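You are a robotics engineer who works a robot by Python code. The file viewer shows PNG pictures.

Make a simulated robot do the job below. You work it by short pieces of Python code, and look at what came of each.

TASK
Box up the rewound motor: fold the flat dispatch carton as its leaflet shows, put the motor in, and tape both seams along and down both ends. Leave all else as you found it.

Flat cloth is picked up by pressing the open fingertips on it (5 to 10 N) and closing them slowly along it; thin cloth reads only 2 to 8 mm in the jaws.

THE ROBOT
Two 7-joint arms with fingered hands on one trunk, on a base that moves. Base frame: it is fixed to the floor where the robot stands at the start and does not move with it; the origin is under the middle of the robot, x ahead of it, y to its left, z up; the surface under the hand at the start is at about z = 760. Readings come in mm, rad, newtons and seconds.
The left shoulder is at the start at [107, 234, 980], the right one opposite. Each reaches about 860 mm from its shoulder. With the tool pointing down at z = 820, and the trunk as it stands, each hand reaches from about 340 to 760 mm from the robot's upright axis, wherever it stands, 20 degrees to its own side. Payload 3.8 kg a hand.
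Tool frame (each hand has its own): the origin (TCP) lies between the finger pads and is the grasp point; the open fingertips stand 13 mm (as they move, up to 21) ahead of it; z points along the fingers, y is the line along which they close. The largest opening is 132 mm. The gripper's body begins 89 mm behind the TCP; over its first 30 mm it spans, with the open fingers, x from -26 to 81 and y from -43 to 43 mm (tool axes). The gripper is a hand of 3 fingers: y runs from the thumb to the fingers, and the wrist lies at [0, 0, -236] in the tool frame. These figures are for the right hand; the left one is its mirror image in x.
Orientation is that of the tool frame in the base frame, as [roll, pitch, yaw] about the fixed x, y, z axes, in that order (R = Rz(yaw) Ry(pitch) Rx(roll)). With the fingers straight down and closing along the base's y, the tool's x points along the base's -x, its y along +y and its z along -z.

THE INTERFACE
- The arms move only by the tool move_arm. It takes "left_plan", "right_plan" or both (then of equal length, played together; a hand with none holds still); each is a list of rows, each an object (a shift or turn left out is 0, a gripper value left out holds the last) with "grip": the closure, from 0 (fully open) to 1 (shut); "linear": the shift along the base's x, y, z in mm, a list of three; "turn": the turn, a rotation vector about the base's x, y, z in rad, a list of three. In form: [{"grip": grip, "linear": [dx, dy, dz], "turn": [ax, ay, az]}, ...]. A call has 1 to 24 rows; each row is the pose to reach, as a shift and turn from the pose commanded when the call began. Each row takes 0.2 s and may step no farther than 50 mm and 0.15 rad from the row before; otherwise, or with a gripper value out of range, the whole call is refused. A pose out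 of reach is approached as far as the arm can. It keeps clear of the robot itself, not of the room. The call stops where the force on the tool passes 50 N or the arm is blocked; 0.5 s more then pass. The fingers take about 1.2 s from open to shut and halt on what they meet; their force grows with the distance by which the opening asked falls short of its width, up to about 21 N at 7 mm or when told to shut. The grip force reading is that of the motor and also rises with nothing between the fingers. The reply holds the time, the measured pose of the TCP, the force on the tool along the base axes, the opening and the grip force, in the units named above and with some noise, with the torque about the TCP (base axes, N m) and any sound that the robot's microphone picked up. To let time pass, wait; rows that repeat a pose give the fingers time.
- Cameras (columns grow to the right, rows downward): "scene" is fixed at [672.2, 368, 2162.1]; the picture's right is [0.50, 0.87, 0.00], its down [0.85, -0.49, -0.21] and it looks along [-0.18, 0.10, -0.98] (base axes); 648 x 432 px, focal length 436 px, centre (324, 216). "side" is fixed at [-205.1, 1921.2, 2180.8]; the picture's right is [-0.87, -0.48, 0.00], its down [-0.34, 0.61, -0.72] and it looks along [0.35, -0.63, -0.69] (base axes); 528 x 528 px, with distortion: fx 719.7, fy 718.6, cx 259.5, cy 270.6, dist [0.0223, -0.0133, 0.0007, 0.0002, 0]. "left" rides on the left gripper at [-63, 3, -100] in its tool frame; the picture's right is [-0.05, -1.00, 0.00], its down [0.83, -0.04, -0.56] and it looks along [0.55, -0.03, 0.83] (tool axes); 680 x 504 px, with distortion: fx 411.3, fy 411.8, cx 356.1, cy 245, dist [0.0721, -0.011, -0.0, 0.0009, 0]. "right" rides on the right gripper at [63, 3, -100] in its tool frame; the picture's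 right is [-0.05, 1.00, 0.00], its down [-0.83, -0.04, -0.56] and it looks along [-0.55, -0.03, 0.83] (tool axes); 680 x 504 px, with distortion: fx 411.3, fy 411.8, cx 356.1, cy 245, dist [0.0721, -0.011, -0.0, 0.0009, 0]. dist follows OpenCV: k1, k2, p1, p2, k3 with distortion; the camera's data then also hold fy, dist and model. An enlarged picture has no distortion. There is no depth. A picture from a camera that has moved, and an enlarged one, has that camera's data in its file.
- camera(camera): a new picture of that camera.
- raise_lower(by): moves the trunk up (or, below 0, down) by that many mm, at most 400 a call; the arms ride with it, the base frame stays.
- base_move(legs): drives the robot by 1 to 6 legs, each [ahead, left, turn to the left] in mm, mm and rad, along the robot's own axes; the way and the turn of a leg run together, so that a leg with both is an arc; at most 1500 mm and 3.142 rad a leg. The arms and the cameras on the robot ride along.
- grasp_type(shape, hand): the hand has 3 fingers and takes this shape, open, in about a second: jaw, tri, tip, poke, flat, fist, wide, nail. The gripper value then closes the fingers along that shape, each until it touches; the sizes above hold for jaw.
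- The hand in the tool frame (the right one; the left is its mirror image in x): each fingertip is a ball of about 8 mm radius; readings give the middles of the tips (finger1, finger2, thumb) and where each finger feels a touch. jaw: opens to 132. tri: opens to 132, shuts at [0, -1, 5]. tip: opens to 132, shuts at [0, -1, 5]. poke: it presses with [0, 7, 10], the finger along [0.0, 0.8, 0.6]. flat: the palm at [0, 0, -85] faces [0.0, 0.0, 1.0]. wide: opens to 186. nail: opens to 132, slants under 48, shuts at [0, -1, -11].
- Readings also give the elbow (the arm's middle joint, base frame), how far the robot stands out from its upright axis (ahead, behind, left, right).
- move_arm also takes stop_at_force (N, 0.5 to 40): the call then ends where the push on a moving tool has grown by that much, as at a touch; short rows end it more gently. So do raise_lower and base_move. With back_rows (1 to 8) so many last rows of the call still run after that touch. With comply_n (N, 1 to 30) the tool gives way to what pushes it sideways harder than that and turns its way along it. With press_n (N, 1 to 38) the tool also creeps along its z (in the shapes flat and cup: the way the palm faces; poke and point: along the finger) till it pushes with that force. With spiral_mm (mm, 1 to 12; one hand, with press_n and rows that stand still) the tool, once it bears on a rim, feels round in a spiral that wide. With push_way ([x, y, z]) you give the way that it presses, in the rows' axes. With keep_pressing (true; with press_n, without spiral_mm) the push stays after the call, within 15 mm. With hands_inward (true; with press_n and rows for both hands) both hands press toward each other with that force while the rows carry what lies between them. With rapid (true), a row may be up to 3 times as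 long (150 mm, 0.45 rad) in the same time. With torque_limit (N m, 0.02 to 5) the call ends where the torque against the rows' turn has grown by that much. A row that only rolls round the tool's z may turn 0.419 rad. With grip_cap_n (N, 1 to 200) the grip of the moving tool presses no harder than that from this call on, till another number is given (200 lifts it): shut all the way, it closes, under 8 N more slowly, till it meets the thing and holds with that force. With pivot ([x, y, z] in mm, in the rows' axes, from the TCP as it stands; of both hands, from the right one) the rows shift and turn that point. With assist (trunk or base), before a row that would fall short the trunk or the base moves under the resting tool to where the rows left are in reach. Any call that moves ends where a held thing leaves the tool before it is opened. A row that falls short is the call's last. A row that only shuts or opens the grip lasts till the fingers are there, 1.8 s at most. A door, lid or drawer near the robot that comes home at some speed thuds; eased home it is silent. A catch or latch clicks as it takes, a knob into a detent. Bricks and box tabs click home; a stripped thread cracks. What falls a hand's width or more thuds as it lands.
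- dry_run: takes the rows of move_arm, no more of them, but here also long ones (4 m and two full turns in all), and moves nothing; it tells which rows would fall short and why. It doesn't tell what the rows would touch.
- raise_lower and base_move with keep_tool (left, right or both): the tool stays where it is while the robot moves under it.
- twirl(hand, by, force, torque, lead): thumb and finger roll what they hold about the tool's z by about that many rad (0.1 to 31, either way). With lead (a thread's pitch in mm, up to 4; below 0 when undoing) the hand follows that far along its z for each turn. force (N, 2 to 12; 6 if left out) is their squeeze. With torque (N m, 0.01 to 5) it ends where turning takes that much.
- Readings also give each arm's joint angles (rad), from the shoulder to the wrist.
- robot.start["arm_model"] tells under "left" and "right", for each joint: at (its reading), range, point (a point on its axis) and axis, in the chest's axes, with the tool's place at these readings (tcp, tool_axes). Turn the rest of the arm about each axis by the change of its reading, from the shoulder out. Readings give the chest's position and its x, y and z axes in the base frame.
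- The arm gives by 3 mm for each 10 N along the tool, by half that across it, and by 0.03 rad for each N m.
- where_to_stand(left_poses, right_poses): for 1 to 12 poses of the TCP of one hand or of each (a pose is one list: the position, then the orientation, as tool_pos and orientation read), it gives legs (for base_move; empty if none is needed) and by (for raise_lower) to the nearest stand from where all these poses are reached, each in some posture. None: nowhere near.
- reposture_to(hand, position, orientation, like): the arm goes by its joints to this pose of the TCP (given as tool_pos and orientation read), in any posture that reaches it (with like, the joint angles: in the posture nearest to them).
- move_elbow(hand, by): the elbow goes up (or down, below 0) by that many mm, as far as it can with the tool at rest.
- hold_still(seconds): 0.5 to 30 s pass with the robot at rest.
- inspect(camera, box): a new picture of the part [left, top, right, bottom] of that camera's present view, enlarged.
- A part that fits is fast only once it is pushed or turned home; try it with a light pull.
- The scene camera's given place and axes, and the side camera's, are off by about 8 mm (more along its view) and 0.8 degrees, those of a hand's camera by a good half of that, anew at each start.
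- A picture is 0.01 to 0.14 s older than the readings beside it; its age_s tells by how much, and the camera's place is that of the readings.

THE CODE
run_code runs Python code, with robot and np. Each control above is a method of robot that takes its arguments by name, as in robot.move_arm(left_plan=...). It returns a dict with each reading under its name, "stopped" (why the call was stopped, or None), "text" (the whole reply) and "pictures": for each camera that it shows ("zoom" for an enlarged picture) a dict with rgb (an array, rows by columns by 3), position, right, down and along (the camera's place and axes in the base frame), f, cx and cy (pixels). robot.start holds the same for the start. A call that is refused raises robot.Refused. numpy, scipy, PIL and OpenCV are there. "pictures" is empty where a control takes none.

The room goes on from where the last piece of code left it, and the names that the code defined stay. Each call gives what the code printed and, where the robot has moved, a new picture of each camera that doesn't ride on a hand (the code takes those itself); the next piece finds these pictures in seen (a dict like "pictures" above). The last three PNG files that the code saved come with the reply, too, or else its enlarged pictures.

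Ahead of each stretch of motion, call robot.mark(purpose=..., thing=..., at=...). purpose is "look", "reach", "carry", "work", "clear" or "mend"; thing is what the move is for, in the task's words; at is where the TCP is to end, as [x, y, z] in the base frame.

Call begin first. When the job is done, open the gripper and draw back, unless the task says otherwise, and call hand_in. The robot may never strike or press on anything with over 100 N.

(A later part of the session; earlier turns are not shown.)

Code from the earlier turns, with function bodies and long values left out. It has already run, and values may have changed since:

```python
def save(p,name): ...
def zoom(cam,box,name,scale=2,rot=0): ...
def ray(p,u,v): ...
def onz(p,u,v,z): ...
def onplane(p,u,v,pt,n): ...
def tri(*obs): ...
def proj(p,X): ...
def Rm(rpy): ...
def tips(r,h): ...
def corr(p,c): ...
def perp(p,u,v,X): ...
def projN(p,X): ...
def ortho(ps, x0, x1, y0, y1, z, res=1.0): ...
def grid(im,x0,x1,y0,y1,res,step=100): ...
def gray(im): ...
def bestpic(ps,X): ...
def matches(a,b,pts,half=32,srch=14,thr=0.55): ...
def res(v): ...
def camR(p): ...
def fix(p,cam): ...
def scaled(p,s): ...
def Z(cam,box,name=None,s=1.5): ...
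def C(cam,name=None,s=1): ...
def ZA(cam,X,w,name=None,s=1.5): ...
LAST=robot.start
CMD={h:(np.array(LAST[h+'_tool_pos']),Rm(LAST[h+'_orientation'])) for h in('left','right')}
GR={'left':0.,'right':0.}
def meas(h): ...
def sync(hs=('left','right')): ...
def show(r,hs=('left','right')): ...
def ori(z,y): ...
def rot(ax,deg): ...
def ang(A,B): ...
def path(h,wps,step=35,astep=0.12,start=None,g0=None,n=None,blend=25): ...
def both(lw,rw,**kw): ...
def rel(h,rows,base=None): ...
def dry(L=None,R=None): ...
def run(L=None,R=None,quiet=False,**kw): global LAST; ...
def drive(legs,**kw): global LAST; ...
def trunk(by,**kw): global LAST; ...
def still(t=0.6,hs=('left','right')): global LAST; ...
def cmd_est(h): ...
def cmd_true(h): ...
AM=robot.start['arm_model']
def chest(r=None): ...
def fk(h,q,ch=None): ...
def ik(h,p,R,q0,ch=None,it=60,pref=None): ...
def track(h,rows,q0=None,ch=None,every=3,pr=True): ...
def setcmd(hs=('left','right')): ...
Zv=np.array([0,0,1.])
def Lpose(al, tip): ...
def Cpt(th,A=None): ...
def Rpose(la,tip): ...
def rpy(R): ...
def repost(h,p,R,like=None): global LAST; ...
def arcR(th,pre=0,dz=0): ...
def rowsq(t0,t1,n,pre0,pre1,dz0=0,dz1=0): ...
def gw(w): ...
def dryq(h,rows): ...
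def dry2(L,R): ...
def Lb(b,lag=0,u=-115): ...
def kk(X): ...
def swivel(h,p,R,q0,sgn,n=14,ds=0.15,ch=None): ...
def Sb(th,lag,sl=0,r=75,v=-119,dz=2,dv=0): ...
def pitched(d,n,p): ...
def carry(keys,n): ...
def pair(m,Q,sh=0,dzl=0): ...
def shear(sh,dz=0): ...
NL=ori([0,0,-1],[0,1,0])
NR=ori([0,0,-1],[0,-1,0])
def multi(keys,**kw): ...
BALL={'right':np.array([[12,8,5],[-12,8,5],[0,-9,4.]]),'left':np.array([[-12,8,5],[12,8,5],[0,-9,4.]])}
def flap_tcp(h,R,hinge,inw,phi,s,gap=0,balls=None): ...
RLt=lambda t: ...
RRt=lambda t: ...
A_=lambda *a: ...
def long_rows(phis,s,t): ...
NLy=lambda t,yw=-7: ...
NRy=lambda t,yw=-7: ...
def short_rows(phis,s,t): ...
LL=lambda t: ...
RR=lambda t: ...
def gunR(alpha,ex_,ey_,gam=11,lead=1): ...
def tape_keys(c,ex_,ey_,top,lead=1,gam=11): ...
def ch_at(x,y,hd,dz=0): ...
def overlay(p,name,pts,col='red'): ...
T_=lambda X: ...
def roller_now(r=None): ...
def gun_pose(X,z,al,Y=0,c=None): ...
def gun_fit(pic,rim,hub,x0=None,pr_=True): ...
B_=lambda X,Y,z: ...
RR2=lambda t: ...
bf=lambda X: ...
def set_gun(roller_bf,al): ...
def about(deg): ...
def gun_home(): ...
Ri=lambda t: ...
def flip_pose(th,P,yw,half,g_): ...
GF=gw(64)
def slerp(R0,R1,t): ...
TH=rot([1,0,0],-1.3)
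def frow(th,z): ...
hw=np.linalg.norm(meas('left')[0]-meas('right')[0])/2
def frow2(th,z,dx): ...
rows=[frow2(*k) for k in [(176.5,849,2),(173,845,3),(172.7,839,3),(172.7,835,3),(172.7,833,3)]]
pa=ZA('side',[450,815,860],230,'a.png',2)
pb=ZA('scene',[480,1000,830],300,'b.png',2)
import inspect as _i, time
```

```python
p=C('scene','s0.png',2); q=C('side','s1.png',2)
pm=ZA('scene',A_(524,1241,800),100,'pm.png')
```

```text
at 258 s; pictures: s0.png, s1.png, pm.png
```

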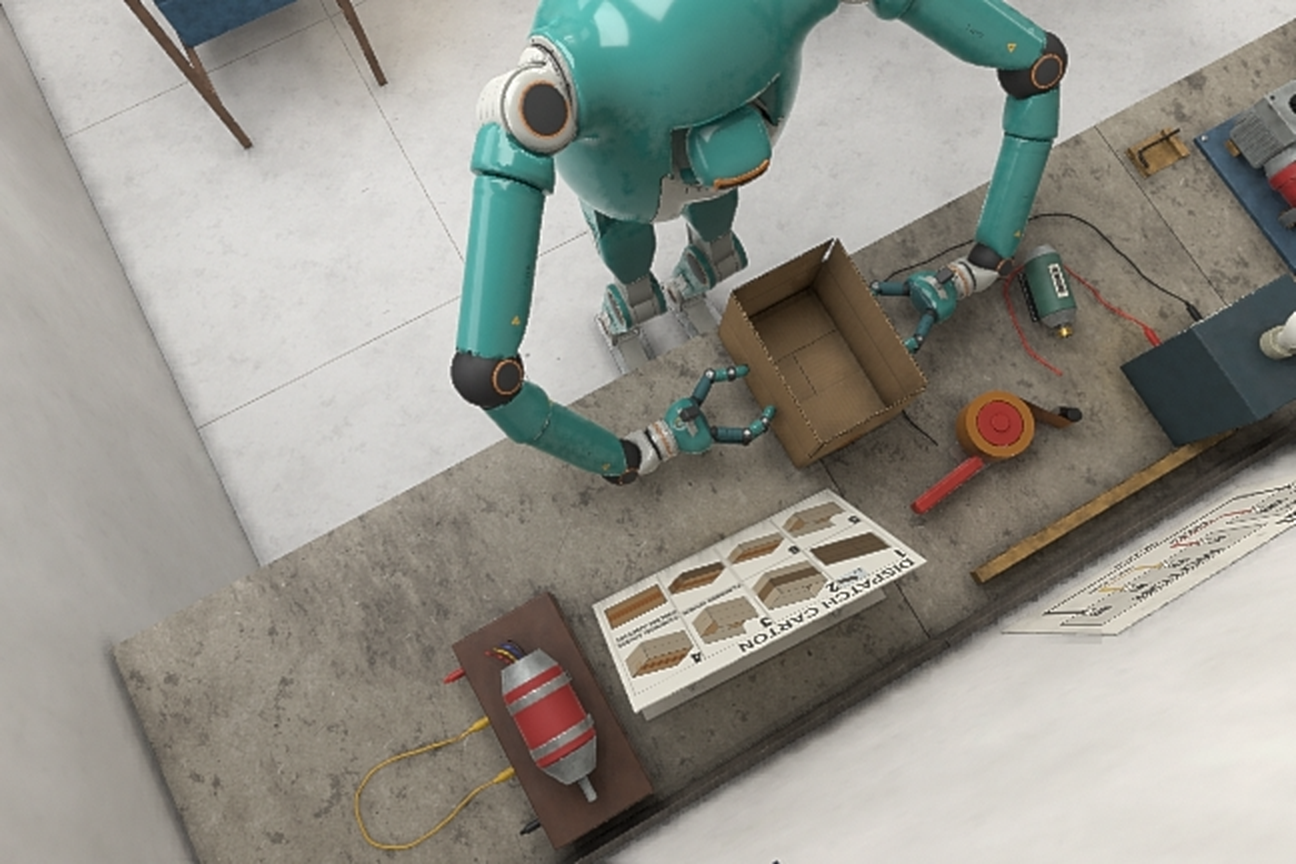

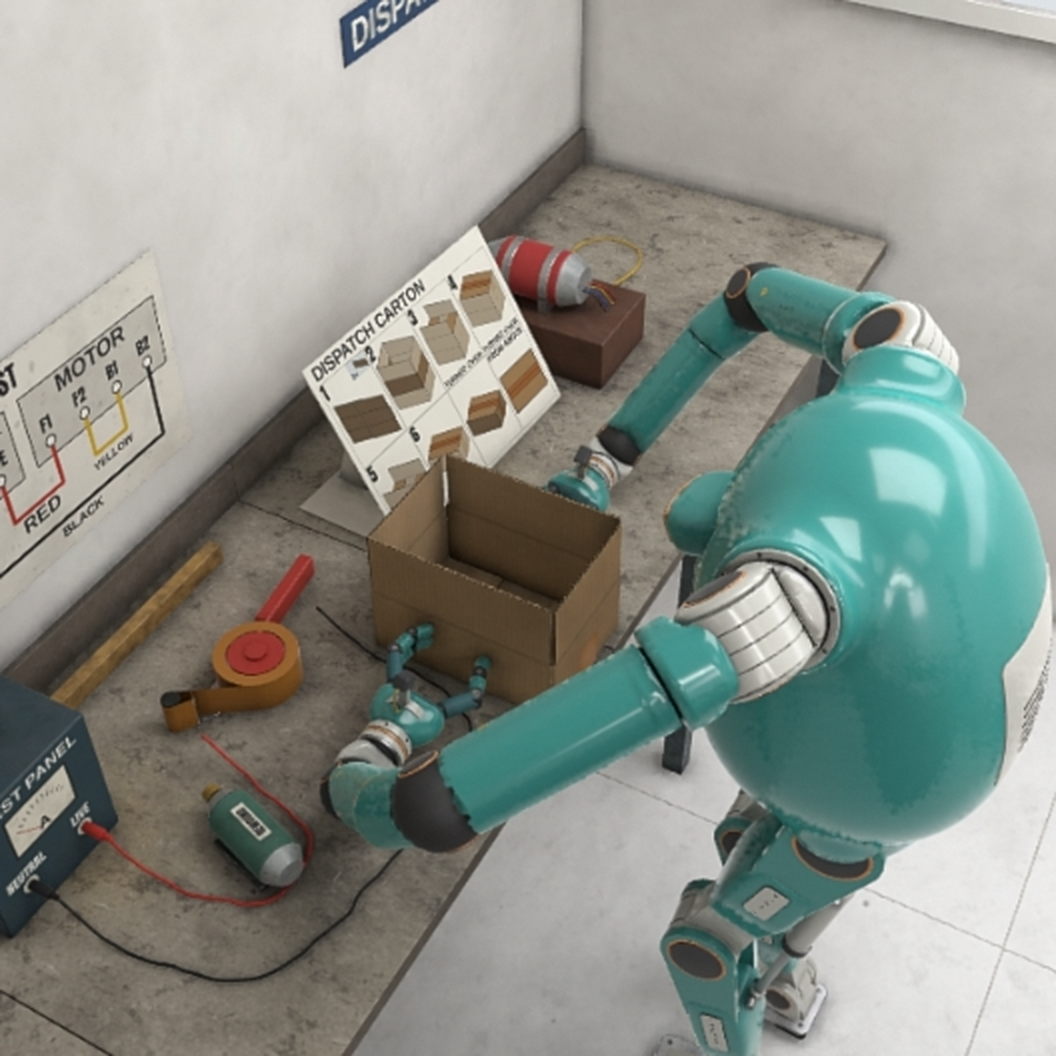

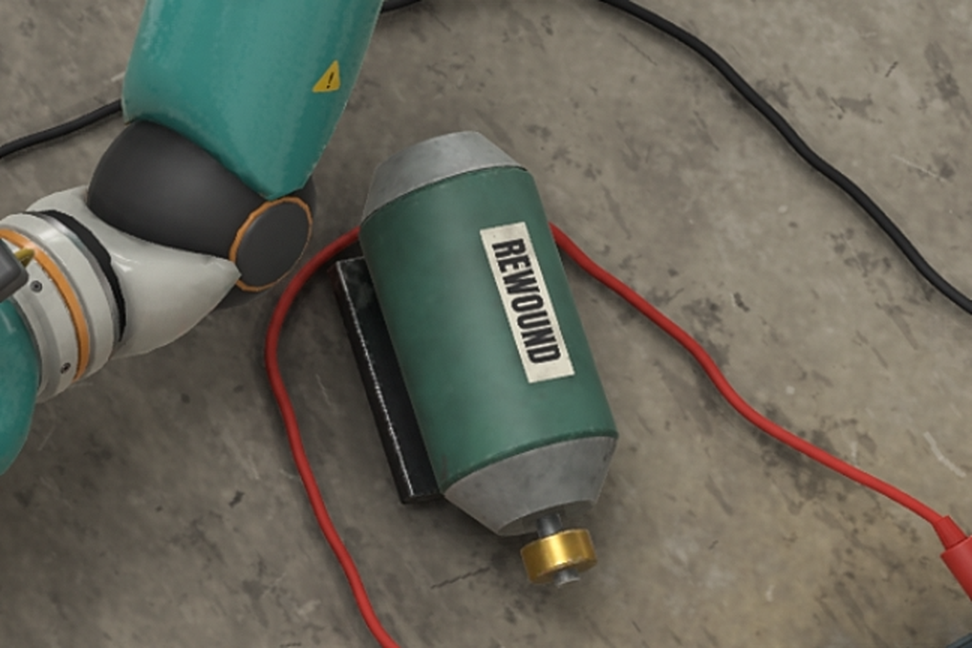

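```python
pms=ZA('side',A_(524,1241,800),100,'pms.png')
pl=ZA('scene',A_(700,520,900),170,'pl.png',2)
pl2=ZA('side',A_(700,520,900),150,'pl2.png',2)
for uv in [(480,230),(524,222),(575,375),(530,383)]: print(onz(pm,*uv,825).round(1))
print('plate',onz(pm,335,262,766).round(1),onz(pm,403,502,766).round(1))
print('pinion',onz(pm,568,578,795).round(1), 'rear',onz(pm,432,140,805).round(1))
```

```text
[ 494.9 1242.1  825. ]
[ 499.7 1257.   825. ]
[ 553.7 1240.3  825. ]
[ 548.7 1225.2  825. ]
plate [ 472.2 1228.4  766. ] [ 558.1 1198.4  766. ]
pinion [ 610.5 1215.2  795. ] rear [ 456.6 1259.7  805. ]
at 258 s; pictures: pms.png, pl.png, pl2.png
```

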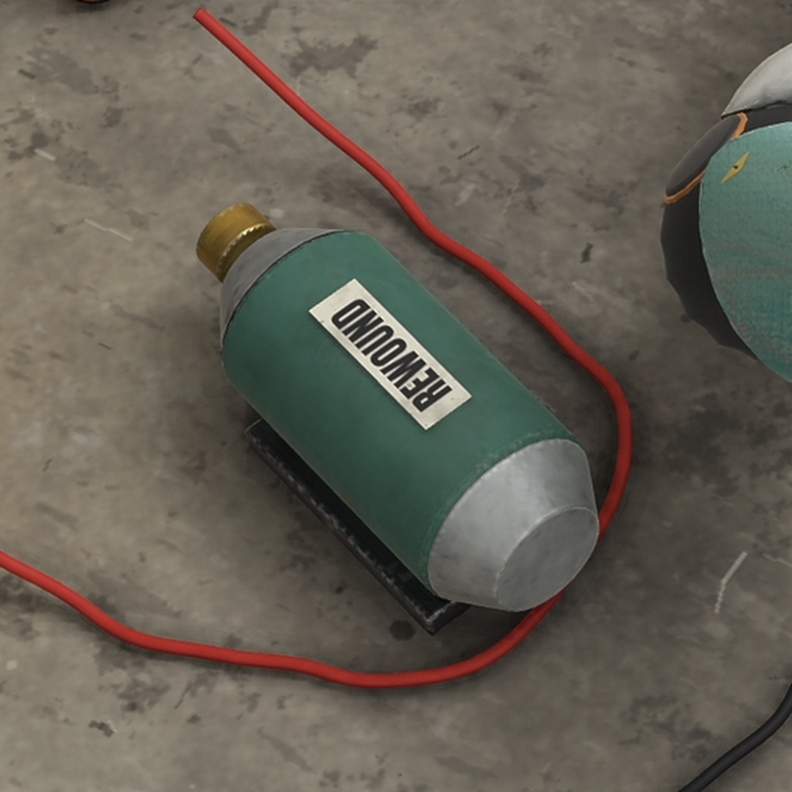

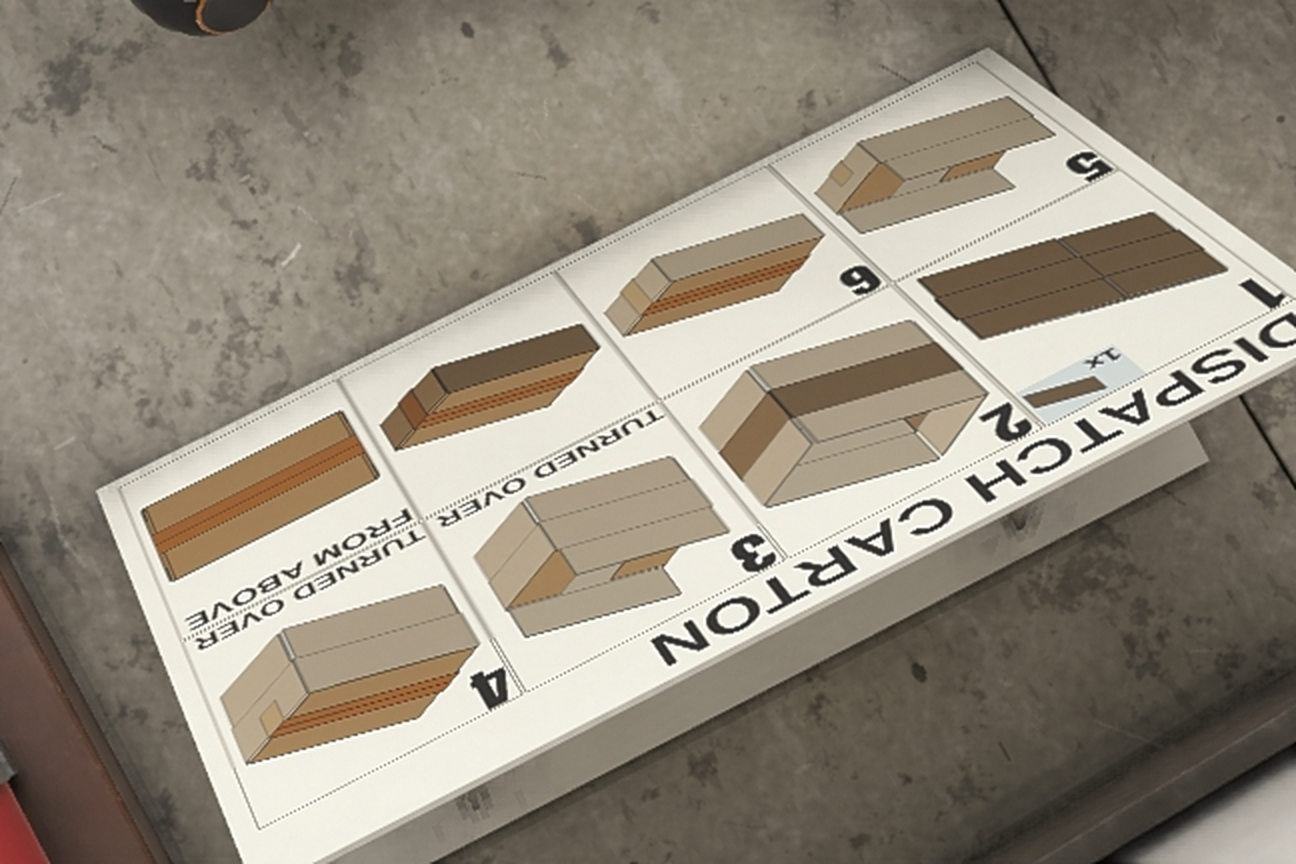

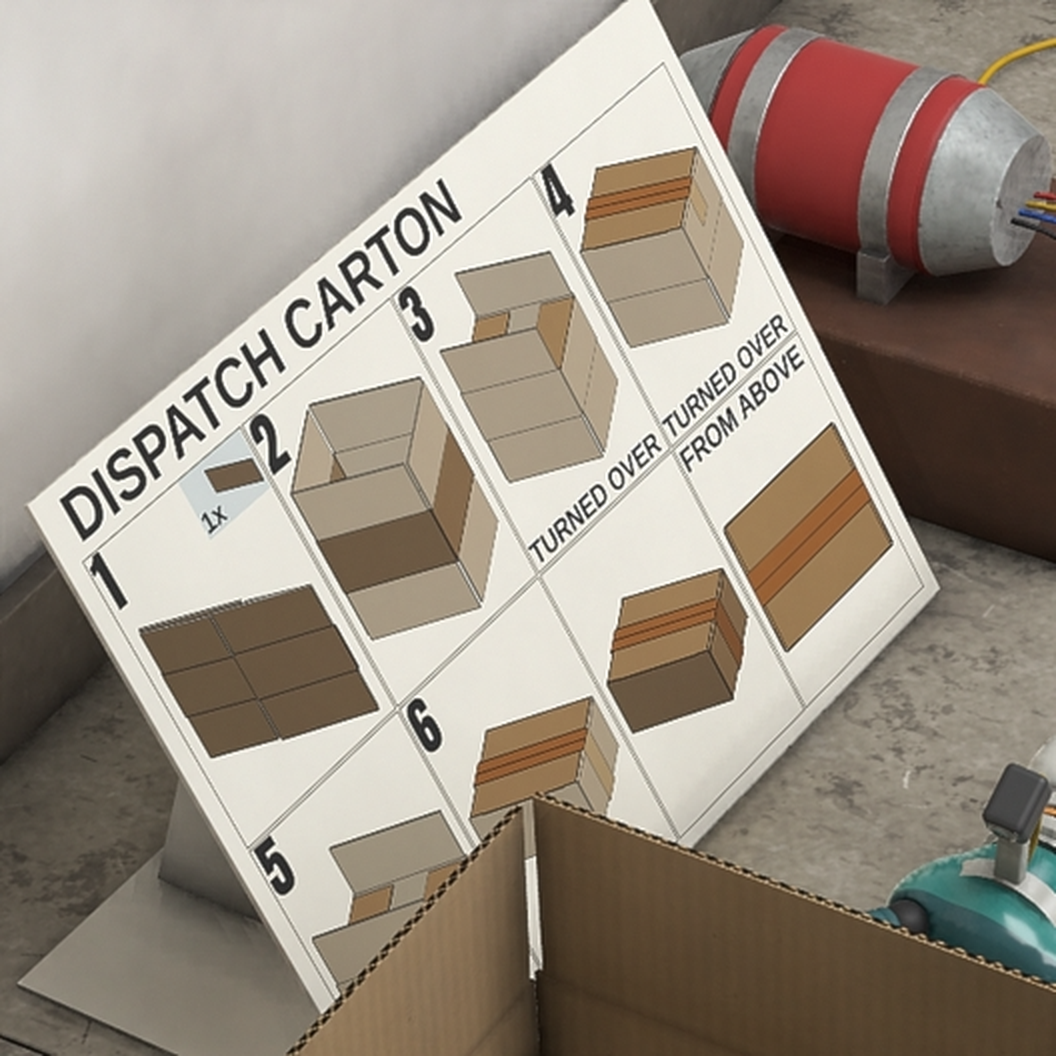

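```python
P=[tri((pm,*a),(pms,*b)) for a,b in [((480,230),(470,396)),((524,222),(426,430)),((575,375),(309,312)),((530,383),(354,279))]]
for x in P: print(x[0].round(1),x[1])
lc=np.mean([x[0] for x in P],0); ax_=(P[2][0]+P[3][0]-P[0][0]-P[1][0]); ax_/=np.linalg.norm(ax_); print(lc,ax_)
print('plate side',onz(pms,246,432,766).round(1),onz(pms,432,628,766).round(1))
print('rear face',onz(pms,547,557,795).round(1),'pinion',onz(pms,228,232,795).round(1))
# silhouettes
for pic,pts in ((pm,[(362,225),(440,480),(532,175),(617,435)]),(pms,[(235,385),(420,585),(380,243),(575,440)])):
    for uv in pts:
        o,d=ray(pic,*uv); n=np.cross(d,ax_); n/=np.linalg.norm(n); print(round((lc-Zv*31-o)@n,1),end=' ')
    print()
show(LAST); print(LAST['trunk travel left (down, up)'], LAST['chest position'], LAST['chest axes'])
print(NL.round(2),NR.round(2)); print(np.round(AM['left']['range'],2).tolist())
```

```text
[ 495.1 1242.2  825.1] [0.3, 0.3]
[ 499.7 1257.3  824.6] [0.1, 0.1]
[ 553.6 1240.8  824.2] [0.1, 0.1]
[ 548.7 1225.5  824.7] [0.1, 0.1]
[ 524.3 1241.4  824.7] [ 1.  -0.3 -0. ]
plate side [ 576.5 1254.6  766. ] [ 489.  1282.2  766. ]
rear face [ 459.9 1261.   795. ] pinion [ 608.5 1214.5  795. ]
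-26.1 -27.1 29.4 29.2 
27.6 29.3 -29.8 -28.9 
t 258.0 stopped: None
  left [451.5 919.7 832.7] z [0.03, -1.0, 0.0] y [0.99, 0.03, 0.12] F [-0.1, 6.5, 3.0] T [0.02, 0.16, -0.28] w 64.4 gf 0.1 
      q [0.97, 0.986, -1.55, 1.285, 0.278, 1.14, 2.122] elb [256.5, 1250.3, 1048.9]
  right [449.5 703.4 834.2] z [0.02, 1.0, 0.0] y [0.99, -0.02, 0.12] F [0.1, -8.0, 3.5] T [-0.03, 0.16, 0.37] w 64.0 gf 0.0 
      q [1.145, 0.93, -1.833, 1.347, 0.546, 1.1, 1.944] elb [296.8, 354.6, 1069.4]
  > left_touch: [-, -, [-0.9, -46.5, 12.9]]
  > right_touch: [[8.9, 40.8, 15.3], -, [-0.5, -45.8, 13.5]]
  > left joints allow a turn about the tool's z of: [5.934, -1.222]
  > right joints allow a turn about the tool's z of: [1.222, -5.934]
[-471.0, 11.0] [19.8, 789.7, 1173.7] [[0.9845, 0.0057, -0.175], [-0.0058, 1.0, 0.0002], [0.175, 0.0008, 0.9846]]
[[-1.  0.  0.]
 [ 0.  1.  0.]
 [ 0.  0. -1.]] [[ 1.  0.  0.]
 [ 0. -1.  0.]
 [ 0.  0. -1.]]
[[-1.15, 2.97], [-0.4, 2.57], [-2.57, 2.57], [0.03, 2.51], [-2.86, 2.86], [-2.01, 2.01], [-3.0, 3.0]]
at 258 s; pictures: none, as the robot has not moved
```

```python
MC=A_(524.3,1241.4,795); MA=A_(0.955,-0.297,0); MA/=np.linalg.norm(MA)
cen=A_(449.5,810,0); yaw=-0.7; ex=rot([0,0,1],yaw)@A_(1,0,0); ey=rot([0,0,1],yaw)@A_(0,1,0); TOP=866
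print(LAST['left_fingertips'],BALL)
setcmd(); print(CMD, GR)
RL0,RR0=CMD['left'][1],CMD['right'][1]
VL=rot([0,0,1],yaw)@NL; VR=rot([0,0,1],yaw)@NR
g40=gw(40)
def KK(Y,z,t,g): return ((B_(0,Y,z),slerp(RL0,VL,t),g),(B_(0,-Y,z),slerp(RR0,VR,t),g))
keys=[KK(130,838,0,GR['left']),KK(146,915,0.45,gw(50)),KK(130,985,0.85,g40),KK(92,988,1,g40)]
L,R=multi(keys)
print(len(L),dry2(L,R))
track('left',L);track('right',R)
def handpts(h,p,Rr,w):
    s=-1 if h=='left' else 1; a=w/2
    pts=[(12,a+8,12),(-12,a+8,12),(0,-a-8,12),(20,a+35,-45),(-20,a+35,-45),(0,-a-35,-45),(28,43,-89),(-28,43,-89),(28,-43,-89),(-28,-43,-89),(s*81,0,-100)]
    return p+np.array(pts,float)@Rr.T
for h,rows in(('left',L),('right',R)):
    o=[]
    for p_,R_,g_ in rows:
        Q=np.array([bf(x) for x in handpts(h,p_,R_,132*(1-g_))])
        o.append(round(float(np.min(np.maximum(np.abs(Q[:,1])-92,Q[:,2]-955)))))
    print(h,o)
```

```text
[[-12.0, 39.6, 4.6], [12.0, 40.9, 5.4], [-0.5, -41.1, 4.0]] {'right': array([[ 12.,   8.,   5.],
       [-12.,   8.,   5.],
       [  0.,  -9.,   4.]]), 'left': array([[-12.,   8.,   5.],
       [ 12.,   8.,   5.],
       [  0.,  -9.,   4.]])}
{'left': (array([450.5, 916.6, 832.9]), array([[ 0.1,  1. ,  0. ],
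       [ 0. ,  0. , -1. ],
       [-1. ,  0.1,  0. ]])), 'right': (array([449.5, 706.2, 833.3]), array([[-0.1,  1. ,  0. ],
       [-0. , -0. ,  1. ],
       [ 1. ,  0.1,  0. ]]))} {'left': 0.5151515151515151, 'right': 0.5151515151515151}
19 ['every row is in reach']
l 0 [451. 940. 840.] [0.97, 1.04, -1.55, 1.31, 0.28, 1.15, 2.14] err 0 0.0 elb [ 250. 1261. 1058.] wr [ 439. 1176.  842.]
l 3 [451. 946. 868.] [1.06, 1.29, -1.6, 1.73, 0.39, 0.7, 2.29] err 0 0.0 elb [ 225. 1302. 1127.] wr [ 397. 1170.  921.]
l 6 [451. 952. 896.] [1.32, 1.46, -1.77, 2.03, 0.49, 0.29, 2.5] err 0 0.0 elb [ 213. 1313. 1196.] wr [ 370. 1147. 1003.]
l 9 [451. 954. 925.] [1.89, 1.45, -2.22, 2.22, 0.8, -0.03, 2.61] err 0 0.0 elb [ 229. 1288. 1278.] wr [ 363. 1106. 1083.]
l 12 [451. 947. 954.] [2.05, 1.39, -2.1, 2.26, 1.39, -0.47, 2.47] err 0 0.0 elb [ 243. 1266. 1309.] wr [ 375. 1048. 1153.]
l 15 [451. 941. 982.] [2.04, 1.26, -1.85, 2.15, 1.68, -0.92, 2.6] err 0 0.0 elb [ 274. 1235. 1316.] wr [ 406.  989. 1209.]
l 18 [451. 902. 988.] [2.06, 0.97, -1.76, 1.9, 1.9, -1.22, 2.78] err 0 0.0 elb [ 328. 1158. 1318.] wr [ 451.  902. 1224.]
r 0 [448. 680. 840.] [1.13, 1.0, -1.81, 1.38, 0.52, 1.1, 1.96] err 0 0.0 elb [ 285.  339. 1077.] wr [436. 444. 841.]
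r 3 [448. 674. 868.] [1.19, 1.24, -1.78, 1.8, 0.63, 0.63, 2.08] err 0 0.0 elb [ 255.  295. 1136.] wr [393. 450. 920.]
r 6 [448. 668. 896.] [1.31, 1.4, -1.74, 2.1, 0.84, 0.17, 2.17] err 0 0.0 elb [ 233.  276. 1185.] wr [ 366.  473. 1002.]
r 9 [448. 666. 925.] [1.28, 1.44, -1.44, 2.28, 1.08, -0.38, 2.29] err 0 0.0 elb [ 225.  271. 1195.] wr [ 358.  514. 1082.]
r 12 [448. 673. 954.] [1.41, 1.32, -1.28, 2.3, 1.27, -0.89, 2.56] err 0 0.0 elb [ 263.  298. 1203.] wr [ 371.  572. 1153.]
r 15 [448. 679. 982.] [1.6, 1.14, -1.25, 2.15, 1.52, -1.27, 2.76] err 0 0.0 elb [ 311.  347. 1224.] wr [ 402.  631. 1209.]
r 18 [448. 718. 988.] [1.8, 0.87, -1.39, 1.86, 1.74, -1.47, 2.95] err 0 0.0 elb [ 359.  434. 1250.] wr [ 448.  718. 1224.]
left [24, 24, 23, 23, 23, 23, 24, 24, 25, 22, 19, 17, 14, 12, 12, 20, 22, 22, 21]
right [25, 24, 24, 24, 24, 24, 24, 25, 25, 22, 19, 17, 14, 12, 12, 20, 22, 22, 21]
at 258 s; pictures: scene, side
```

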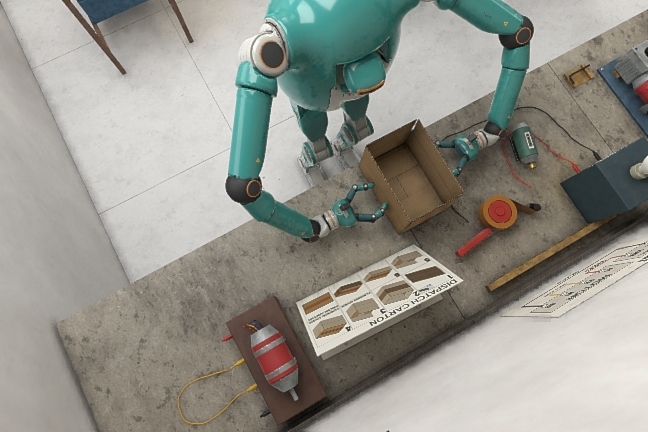

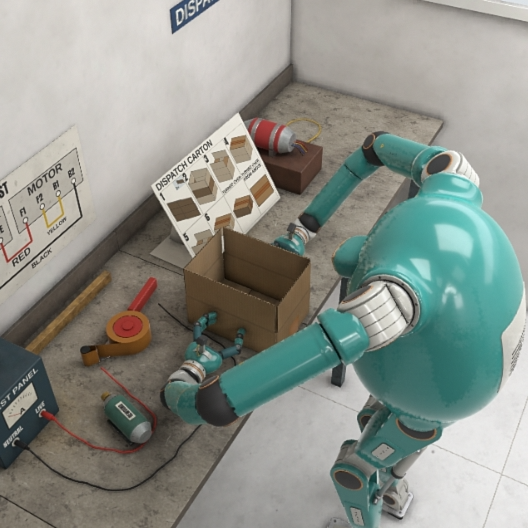

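```python
def OL(tl,yw,bk=0): return rot([0,1,0],bk)@rot([1,0,0],-tl)@rot([0,0,1],yw)@NL
def OR_(tl,yw,bk=0): return rot([0,1,0],bk)@rot([1,0,0],tl)@rot([0,0,1],-yw)@NR
print(ang(OL(90,-90),RL0),ang(OR_(90,-90),RR0))
def K2(X,Y,z,tl,yw,bk,g): return ((B_(X,Y,z),OL(tl,yw,bk),g),(B_(X,-Y,z),OR_(tl,yw,bk),g))
keys=[KK(130,838,0,GR['left']),K2(4,144,880,62,-68,8,gw(56)),K2(6,146,935,35,-40,8,gw(46)),K2(3,130,985,12,-14,3,g40),KK(92,988,1,g40)]
L,R=multi(keys,astep=0.14)
print(len(L),dry2(L,R))
track('left',L,every=2);track('right',R,every=2)
for h,rows in(('left',L),('right',R)):
    o=[]
    for p_,R_,g_ in rows:
        Q=np.array([bf(x) for x in handpts(h,p_,R_,132*(1-g_))])
        o.append(round(float(np.min(np.maximum(np.abs(Q[:,1])-92,Q[:,2]-955)))))
    print(h,o)
```

```text
0.13194304004599994 0.12759728121725017
18 ['left hand would fall short: row 9, 10, 11, 12, 13, 14, 15, 16, 17, 18 (row 9: joint 3, 7 at its end (1 is at the shoulder); short by 8.0 mm and 0.087 rad; another posture of the arm reaches the last p', 'right hand would fall short: row 9, 10, 11, 12, 13, 14, 15, 16, 17, 18 (row 9: joint 3, 7 at its end (1 is at the shoulder); short by 6.0 mm and 0.07 rad; another posture of the arm reaches the last p']
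l 0 [451. 941. 840.] [0.98, 1.04, -1.56, 1.3, 0.28, 1.15, 2.16] err 0 0.0 elb [ 252. 1260. 1060.] wr [ 442. 1177.  844.]
l 2 [453. 945. 854.] [1.13, 1.16, -1.68, 1.48, 0.25, 0.98, 2.43] err 0 0.0 elb [ 258. 1275. 1111.] wr [ 445. 1177.  899.]
l 4 [454. 950. 869.] [1.36, 1.22, -1.87, 1.58, 0.2, 0.87, 2.75] err 0 0.0 elb [ 271. 1274. 1164.] wr [ 456. 1171.  952.]
l 6 [455. 954. 885.] [1.7, 1.18, -2.22, 1.64, 0.26, 0.83, 2.98] err 0 0.0 elb [ 294. 1248. 1228.] wr [ 470. 1158. 1004.]
l 8 [456. 955. 908.] [2.1, 1.03, -2.55, 1.76, 0.49, 0.76, 2.98] err 53 0.21 elb [ 313. 1188. 1315.] wr [ 480. 1103. 1083.]
l 10 [457. 956. 930.] [2.41, 0.9, -2.55, 1.91, 0.57, 0.72, 2.98] err 171 0.66 elb [ 296. 1129. 1393.] wr [ 464. 1003. 1180.]
l 12 [456. 950. 954.] [2.69, 0.75, -2.55, 2.12, 0.72, 0.67, 2.98] err 248 0.97 elb [ 253. 1065. 1457.] wr [ 394.  925. 1233.]
l 14 [455. 942. 978.] [2.88, 0.51, -2.55, 2.25, 0.85, 0.74, 2.98] err 293 1.25 elb [ 207.  981. 1487.] wr [ 332.  872. 1239.]
l 16 [452. 918. 987.] [2.95, 0.26, -2.55, 2.31, 1.01, 0.86, 2.98] err 313 1.43 elb [ 185.  902. 1476.] wr [ 299.  845. 1206.]
l 17 [451. 902. 988.] [2.95, 0.17, -2.55, 2.33, 1.09, 0.91, 2.98] err 320 1.51 elb [ 182.  876. 1465.] wr [ 290.  841. 1188.]
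r 0 [448. 679. 840.] [1.14, 1.0, -1.82, 1.38, 0.52, 1.1, 1.99] err 0 0.0 elb [ 287.  341. 1079.] wr [439. 443. 843.]
r 2 [449. 675. 854.] [1.28, 1.11, -1.89, 1.55, 0.47, 0.9, 2.27] err 0 0.0 elb [ 289.  326. 1128.] wr [441. 443. 899.]
r 4 [451. 670. 869.] [1.48, 1.15, -2.04, 1.65, 0.39, 0.79, 2.61] err 0 0.0 elb [ 298.  329. 1178.] wr [453. 449. 952.]
r 6 [452. 666. 885.] [1.74, 1.13, -2.25, 1.71, 0.35, 0.73, 2.94] err 0 0.0 elb [ 311.  349. 1233.] wr [ 466.  462. 1004.]
r 8 [453. 665. 908.] [2.12, 0.97, -2.55, 1.81, 0.59, 0.68, 2.98] err 43 0.16 elb [ 326.  412. 1319.] wr [ 473.  512. 1078.]
r 10 [454. 664. 930.] [2.42, 0.81, -2.55, 1.94, 0.7, 0.69, 2.98] err 159 0.59 elb [ 308.  481. 1395.] wr [ 456.  609. 1169.]
r 12 [453. 670. 954.] [2.68, 0.64, -2.55, 2.11, 0.86, 0.67, 2.98] err 230 0.89 elb [ 264.  551. 1453.] wr [ 391.  681. 1216.]
r 14 [451. 678. 978.] [2.87, 0.4, -2.55, 2.23, 0.98, 0.78, 2.98] err 278 1.19 elb [ 211.  635. 1479.] wr [ 332.  729. 1222.]
r 16 [449. 702. 987.] [2.95, 0.16, -2.55, 2.28, 1.13, 0.91, 2.98] err 300 1.39 elb [ 183.  709. 1463.] wr [ 300.  751. 1191.]
r 17 [448. 718. 988.] [2.95, 0.07, -2.55, 2.28, 1.21, 0.93, 2.98] err 299 1.47 elb [ 179.  733. 1449.] wr [ 292.  755. 1173.]
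left [25, 27, 29, 31, 32, 34, 34, 32, 30, 29, 28, 24, 19, 15, 19, 24, 22, 21]
right [26, 28, 30, 32, 33, 35, 34, 32, 31, 29, 28, 25, 20, 15, 19, 24, 22, 21]
at 258 s; pictures: scene, side
```

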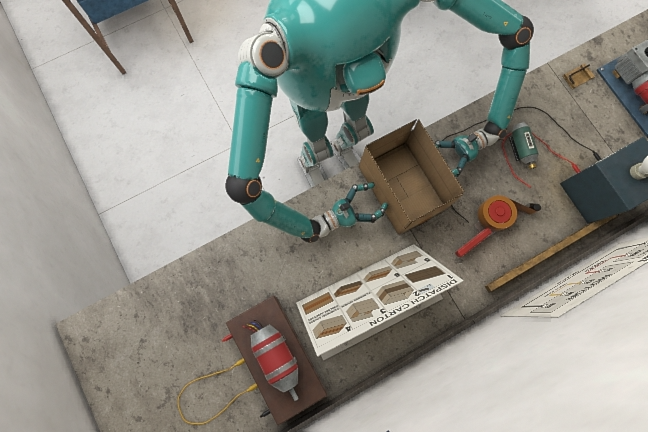

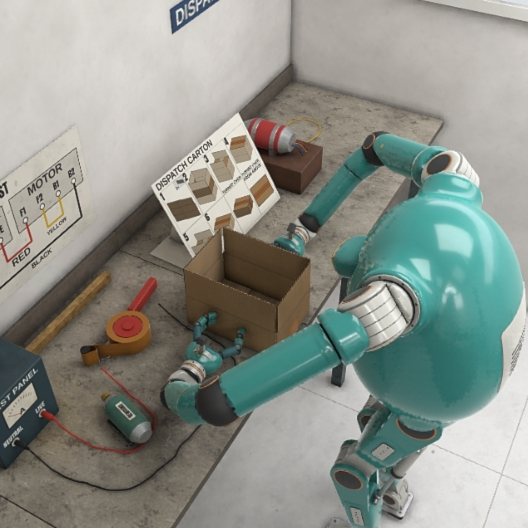

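```python
keys=[KK(130,838,0,GR['left']),K2(2,146,880,64,-122,4,gw(56)),K2(4,146,935,36,-150,4,gw(46)),K2(2,130,985,12,-172,2,g40),K2(0,92,988,0,-180,0,g40)]
keys[-1]=((B_(0,91.5,988),OL(0,-180+yaw),g40),(B_(0,-90,988),OR_(0,-180-yaw),g40))
L,R=multi(keys,astep=0.14)
print(len(L),dry2(L,R))
track('left',L,every=2);track('right',R,every=2)
for h,rows in(('left',L),('right',R)):
    o=[]
    for p_,R_,g_ in rows:
        Q=np.array([bf(x) for x in handpts(h,p_,R_,132*(1-g_))])
        o.append(round(float(np.min(np.maximum(np.abs(Q[:,1])-92,Q[:,2]-955)))))
    print(h,o)
```

```text
16 ['every row is in reach']
l 0 [451. 941. 840.] [0.98, 1.04, -1.55, 1.3, 0.26, 1.16, 2.12] err 0 0.0 elb [ 253. 1260. 1060.] wr [ 444. 1177.  845.]
l 2 [452. 948. 860.] [1.12, 1.17, -1.6, 1.47, 0.1, 0.99, 2.12] err 0 0.0 elb [ 255. 1278. 1112.] wr [ 457. 1178.  915.]
l 4 [453. 956. 880.] [1.29, 1.28, -1.67, 1.63, -0.09, 0.83, 2.18] err 0 0.0 elb [ 254. 1287. 1163.] wr [ 461. 1169.  983.]
l 6 [454. 956. 902.] [1.49, 1.32, -1.76, 1.73, -0.33, 0.78, 2.28] err 0 0.0 elb [ 260. 1282. 1205.] wr [ 471. 1144. 1044.]
l 8 [455. 956. 924.] [1.69, 1.33, -1.85, 1.82, -0.59, 0.76, 2.42] err 0 0.0 elb [ 264. 1272. 1245.] wr [ 472. 1112. 1101.]
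l 10 [455. 952. 947.] [1.88, 1.29, -1.91, 1.88, -0.82, 0.82, 2.55] err 0 0.0 elb [ 273. 1254. 1280.] wr [ 471. 1070. 1152.]
l 12 [454. 944. 972.] [2.01, 1.21, -1.91, 1.91, -1.0, 0.94, 2.63] err 0 0.0 elb [ 286. 1228. 1308.] wr [ 467. 1019. 1196.]
l 14 [452. 922. 986.] [2.11, 1.06, -1.89, 1.92, -1.13, 1.07, 2.71] err 0 0.0 elb [ 308. 1183. 1330.] wr [ 457.  948. 1221.]
l 15 [451. 901. 988.] [2.15, 0.95, -1.88, 1.9, -1.17, 1.14, 2.75] err 0 0.0 elb [ 324. 1147. 1339.] wr [ 451.  901. 1224.]
r 0 [448. 679. 840.] [1.14, 1.0, -1.82, 1.37, 0.5, 1.1, 1.95] err 0 0.0 elb [ 287.  341. 1080.] wr [442. 443. 845.]
r 2 [449. 672. 860.] [1.28, 1.12, -1.83, 1.54, 0.32, 0.9, 1.97] err 0 0.0 elb [ 286.  322. 1131.] wr [454. 442. 914.]
r 4 [450. 664. 880.] [1.45, 1.22, -1.89, 1.7, 0.11, 0.71, 2.05] err 0 0.0 elb [ 283.  314. 1183.] wr [457. 451. 982.]
r 6 [451. 664. 902.] [1.67, 1.24, -1.98, 1.79, -0.15, 0.65, 2.18] err 0 0.0 elb [ 289.  324. 1229.] wr [ 467.  476. 1044.]
r 8 [451. 664. 924.] [1.89, 1.22, -2.09, 1.87, -0.41, 0.61, 2.34] err 0 0.0 elb [ 292.  341. 1276.] wr [ 468.  508. 1101.]
r 10 [451. 668. 947.] [2.09, 1.16, -2.17, 1.91, -0.64, 0.65, 2.5] err 0 0.0 elb [ 297.  369. 1319.] wr [ 467.  550. 1152.]
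r 12 [450. 676. 972.] [2.22, 1.06, -2.16, 1.92, -0.83, 0.77, 2.61] err 0 0.0 elb [ 303.  403. 1351.] wr [ 464.  601. 1196.]
r 14 [449. 699. 986.] [2.29, 0.91, -2.1, 1.9, -0.96, 0.91, 2.71] err 0 0.0 elb [ 316.  454. 1371.] wr [ 454.  673. 1221.]
r 15 [448. 720. 988.] [2.31, 0.78, -2.07, 1.85, -1.0, 0.98, 2.75] err 0 0.0 elb [ 325.  494. 1376.] wr [ 448.  720. 1224.]
left [25, 29, 29, 30, 31, 28, 25, 23, 21, 20, 16, 12, 15, 22, 22, 21]
right [26, 28, 28, 29, 30, 27, 24, 22, 21, 20, 16, 12, 14, 22, 22, 21]
at 258 s; pictures: scene, side
```

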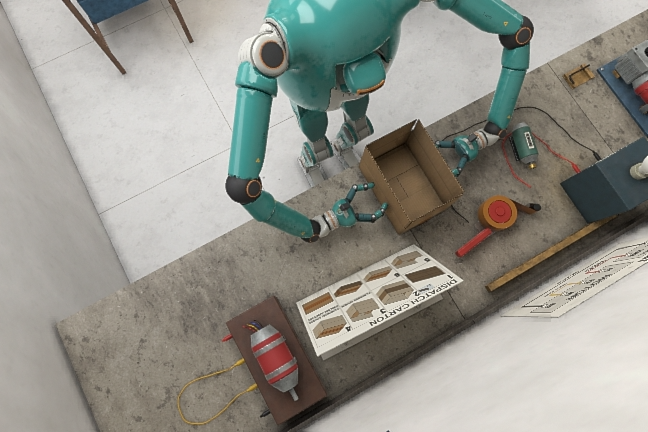

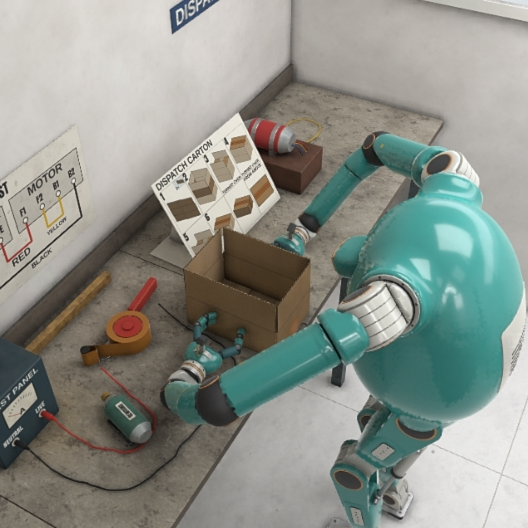

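```python
robot.mark(purpose='clear',thing='dispatch carton',at=L[1][0].round().tolist())
r=run(L[:2],R[:2],quiet=True)
robot.mark(purpose='reach',thing='long top flaps of the dispatch carton',at=B_(0,91.5,940).round().tolist())
r=run(L[2:],R[2:])
a=C('left','a.png',1.5); b=C('right','b.png',1.5)
pb=ZA('side',B_(0,0,900),200,'pb.png')
```

```text
t 262.5 stopped: None
  left [452.2 902.9 985.2] z [0.0, 0.0, -1.0] y [-0.01, -1.0, -0.0] F [-0.1, -0.6, -0.4] T [0.0, 0.04, 0.02] w 39.6 gf 0.0 
      q [2.234, 0.911, -2.016, 1.899, -1.105, 1.044, 2.71] elb [318.8, 1133.6, 1360.0]
  right [446.5 719.9 988.1] z [0.0, -0.0, -1.0] y [0.02, 1.0, -0.0] F [0.0, 0.2, -0.4] T [-0.01, -0.01, 0.01] w 39.9 gf 0.1 
      q [2.508, 0.639, -2.354, 1.852, -0.703, 0.784, 2.548] elb [299.6, 547.4, 1420.9]
  > left joints allow a turn about the tool's z of: [5.76, -0.698]
  > right joints allow a turn about the tool's z of: [0.698, -5.934]
at 263 s; pictures: scene, side, a.png, b.png, pb.png
```

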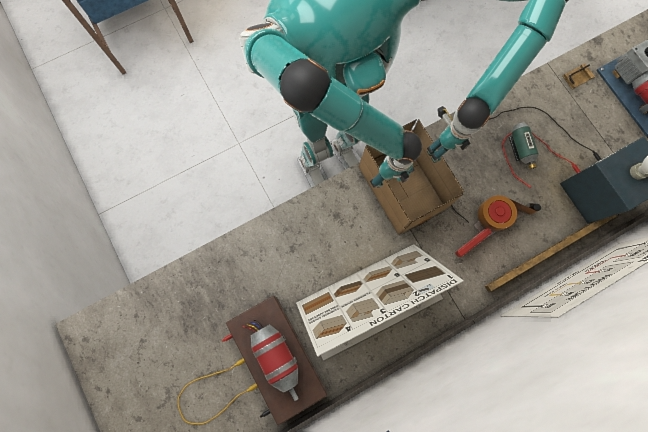

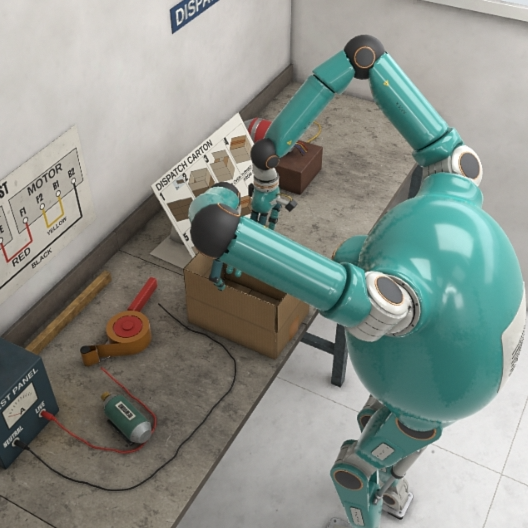

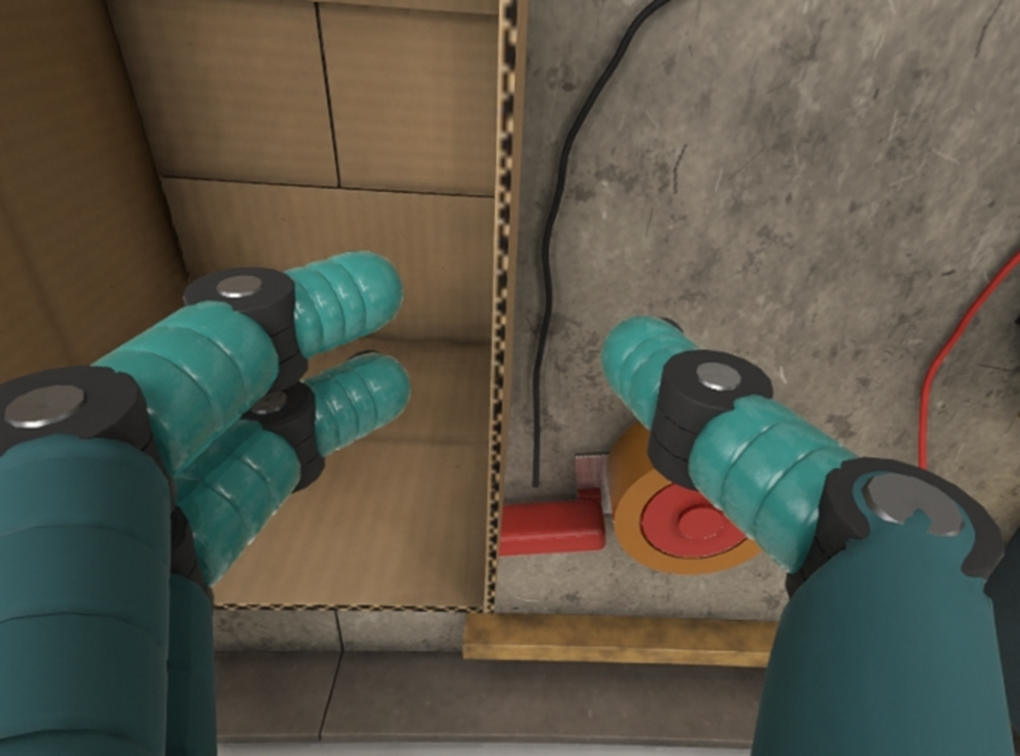

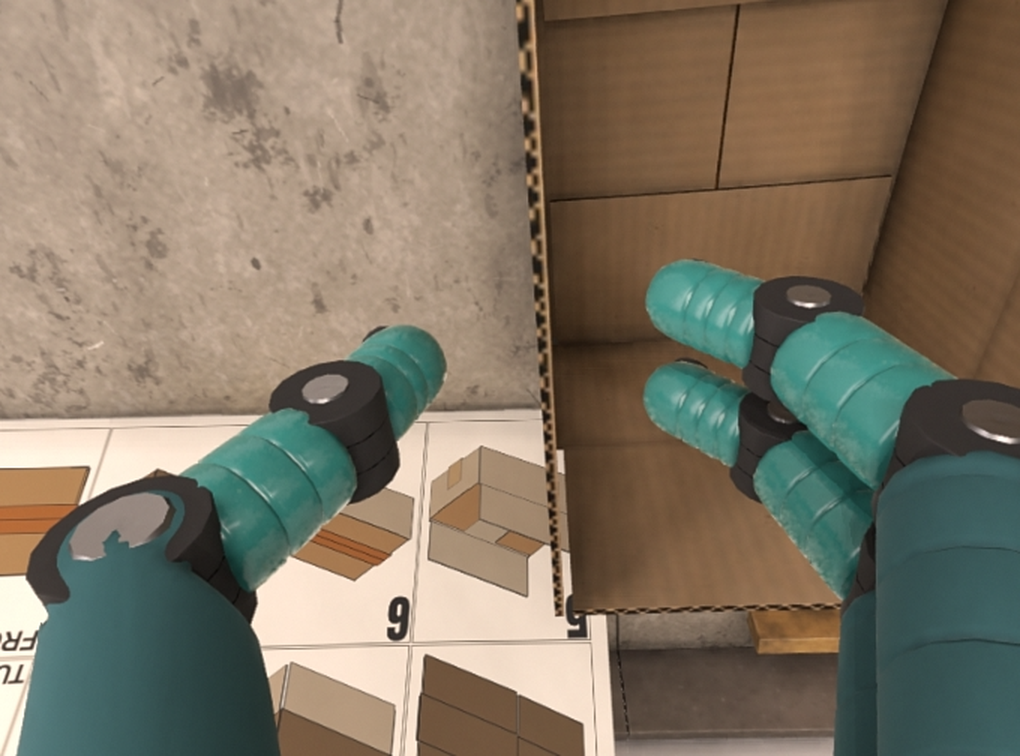

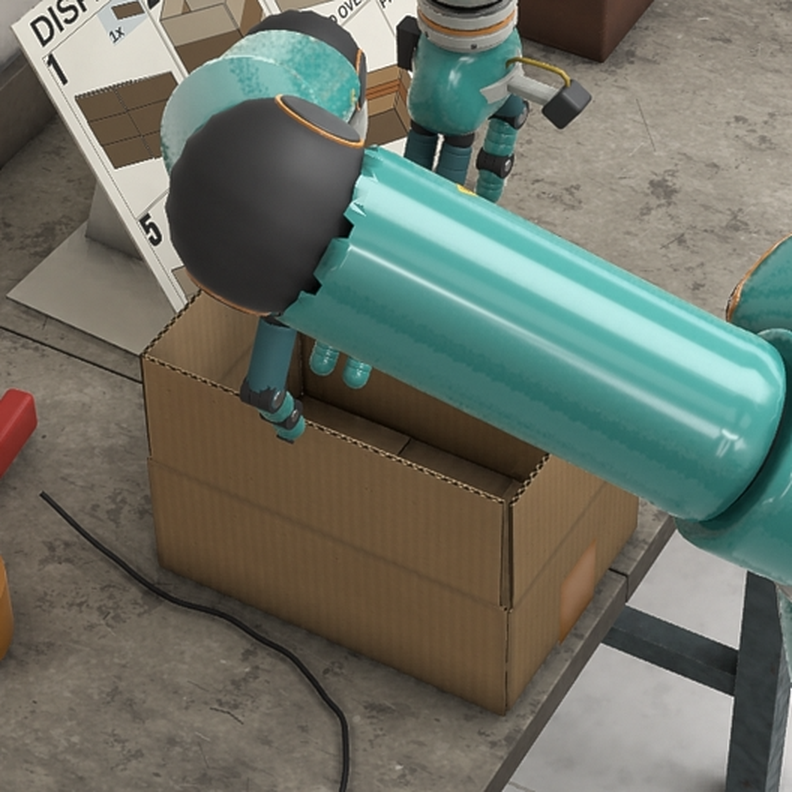

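```python
RLv,RRv=CMD['left'][1],CMD['right'][1]
def K3(Y,z): return ((B_(0,Y+0.5,z),RLv,g40),(B_(0,-Y,z),RRv,g40))
L,R=multi([K3(91,952),K3(97,936)],step=28)
L2,R2=[],[]
for Y,z in[(110,934),(122,932),(132,930),(138,928),(138,928)]:
    k=K3(Y,z); L2.append(k[0]); R2.append(k[1])
print(dry2(L+L2,R+R2))
if dry2(L+L2,R+R2)==['every row is in reach']:
    robot.mark(purpose='work',thing='long top flaps of the dispatch carton',at=L2[-1][0].round().tolist())
    r=run(L+L2[:-1],R+R2[:-1])
    a=C('left','a.png',1.5); b=C('right','b.png',1.5)
```

```text
['every row is in reach']
t 264.2 stopped: None
  left [451.5 946.4 928.9] z [0.0, -0.01, -1.0] y [-0.02, -1.0, 0.01] F [-0.1, -6.8, 3.7] T [-0.15, -0.02, -0.01] w 43.6 gf 0.1 
      q [2.152, 0.967, -2.121, 1.948, -1.227, 0.916, 2.686] elb [320.9, 1159.4, 1336.6]
  right [447.5 675.4 929.9] z [0.0, 0.0, -1.0] y [0.01, 1.0, 0.0] F [-0.8, 6.6, 3.9] T [0.13, -0.03, 0.05] w 43.8 gf 0.1 
      q [2.426, 0.66, -2.468, 1.92, -0.798, 0.616, 2.529] elb [318.8, 530.6, 1397.8]
  > left_touch: [[-12.2, 27.3, 7.2], [12.4, 27.0, 6.8], -]
  > right_touch: [[12.1, 27.5, 7.0], [-11.1, 26.4, 6.9], -]
  > left joints allow a turn about the tool's z of: [5.76, -0.524]
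  > right joints allow a turn about the tool's z of: [0.524, -5.76]
at 265 s; pictures: scene, side, a.png, b.png
```

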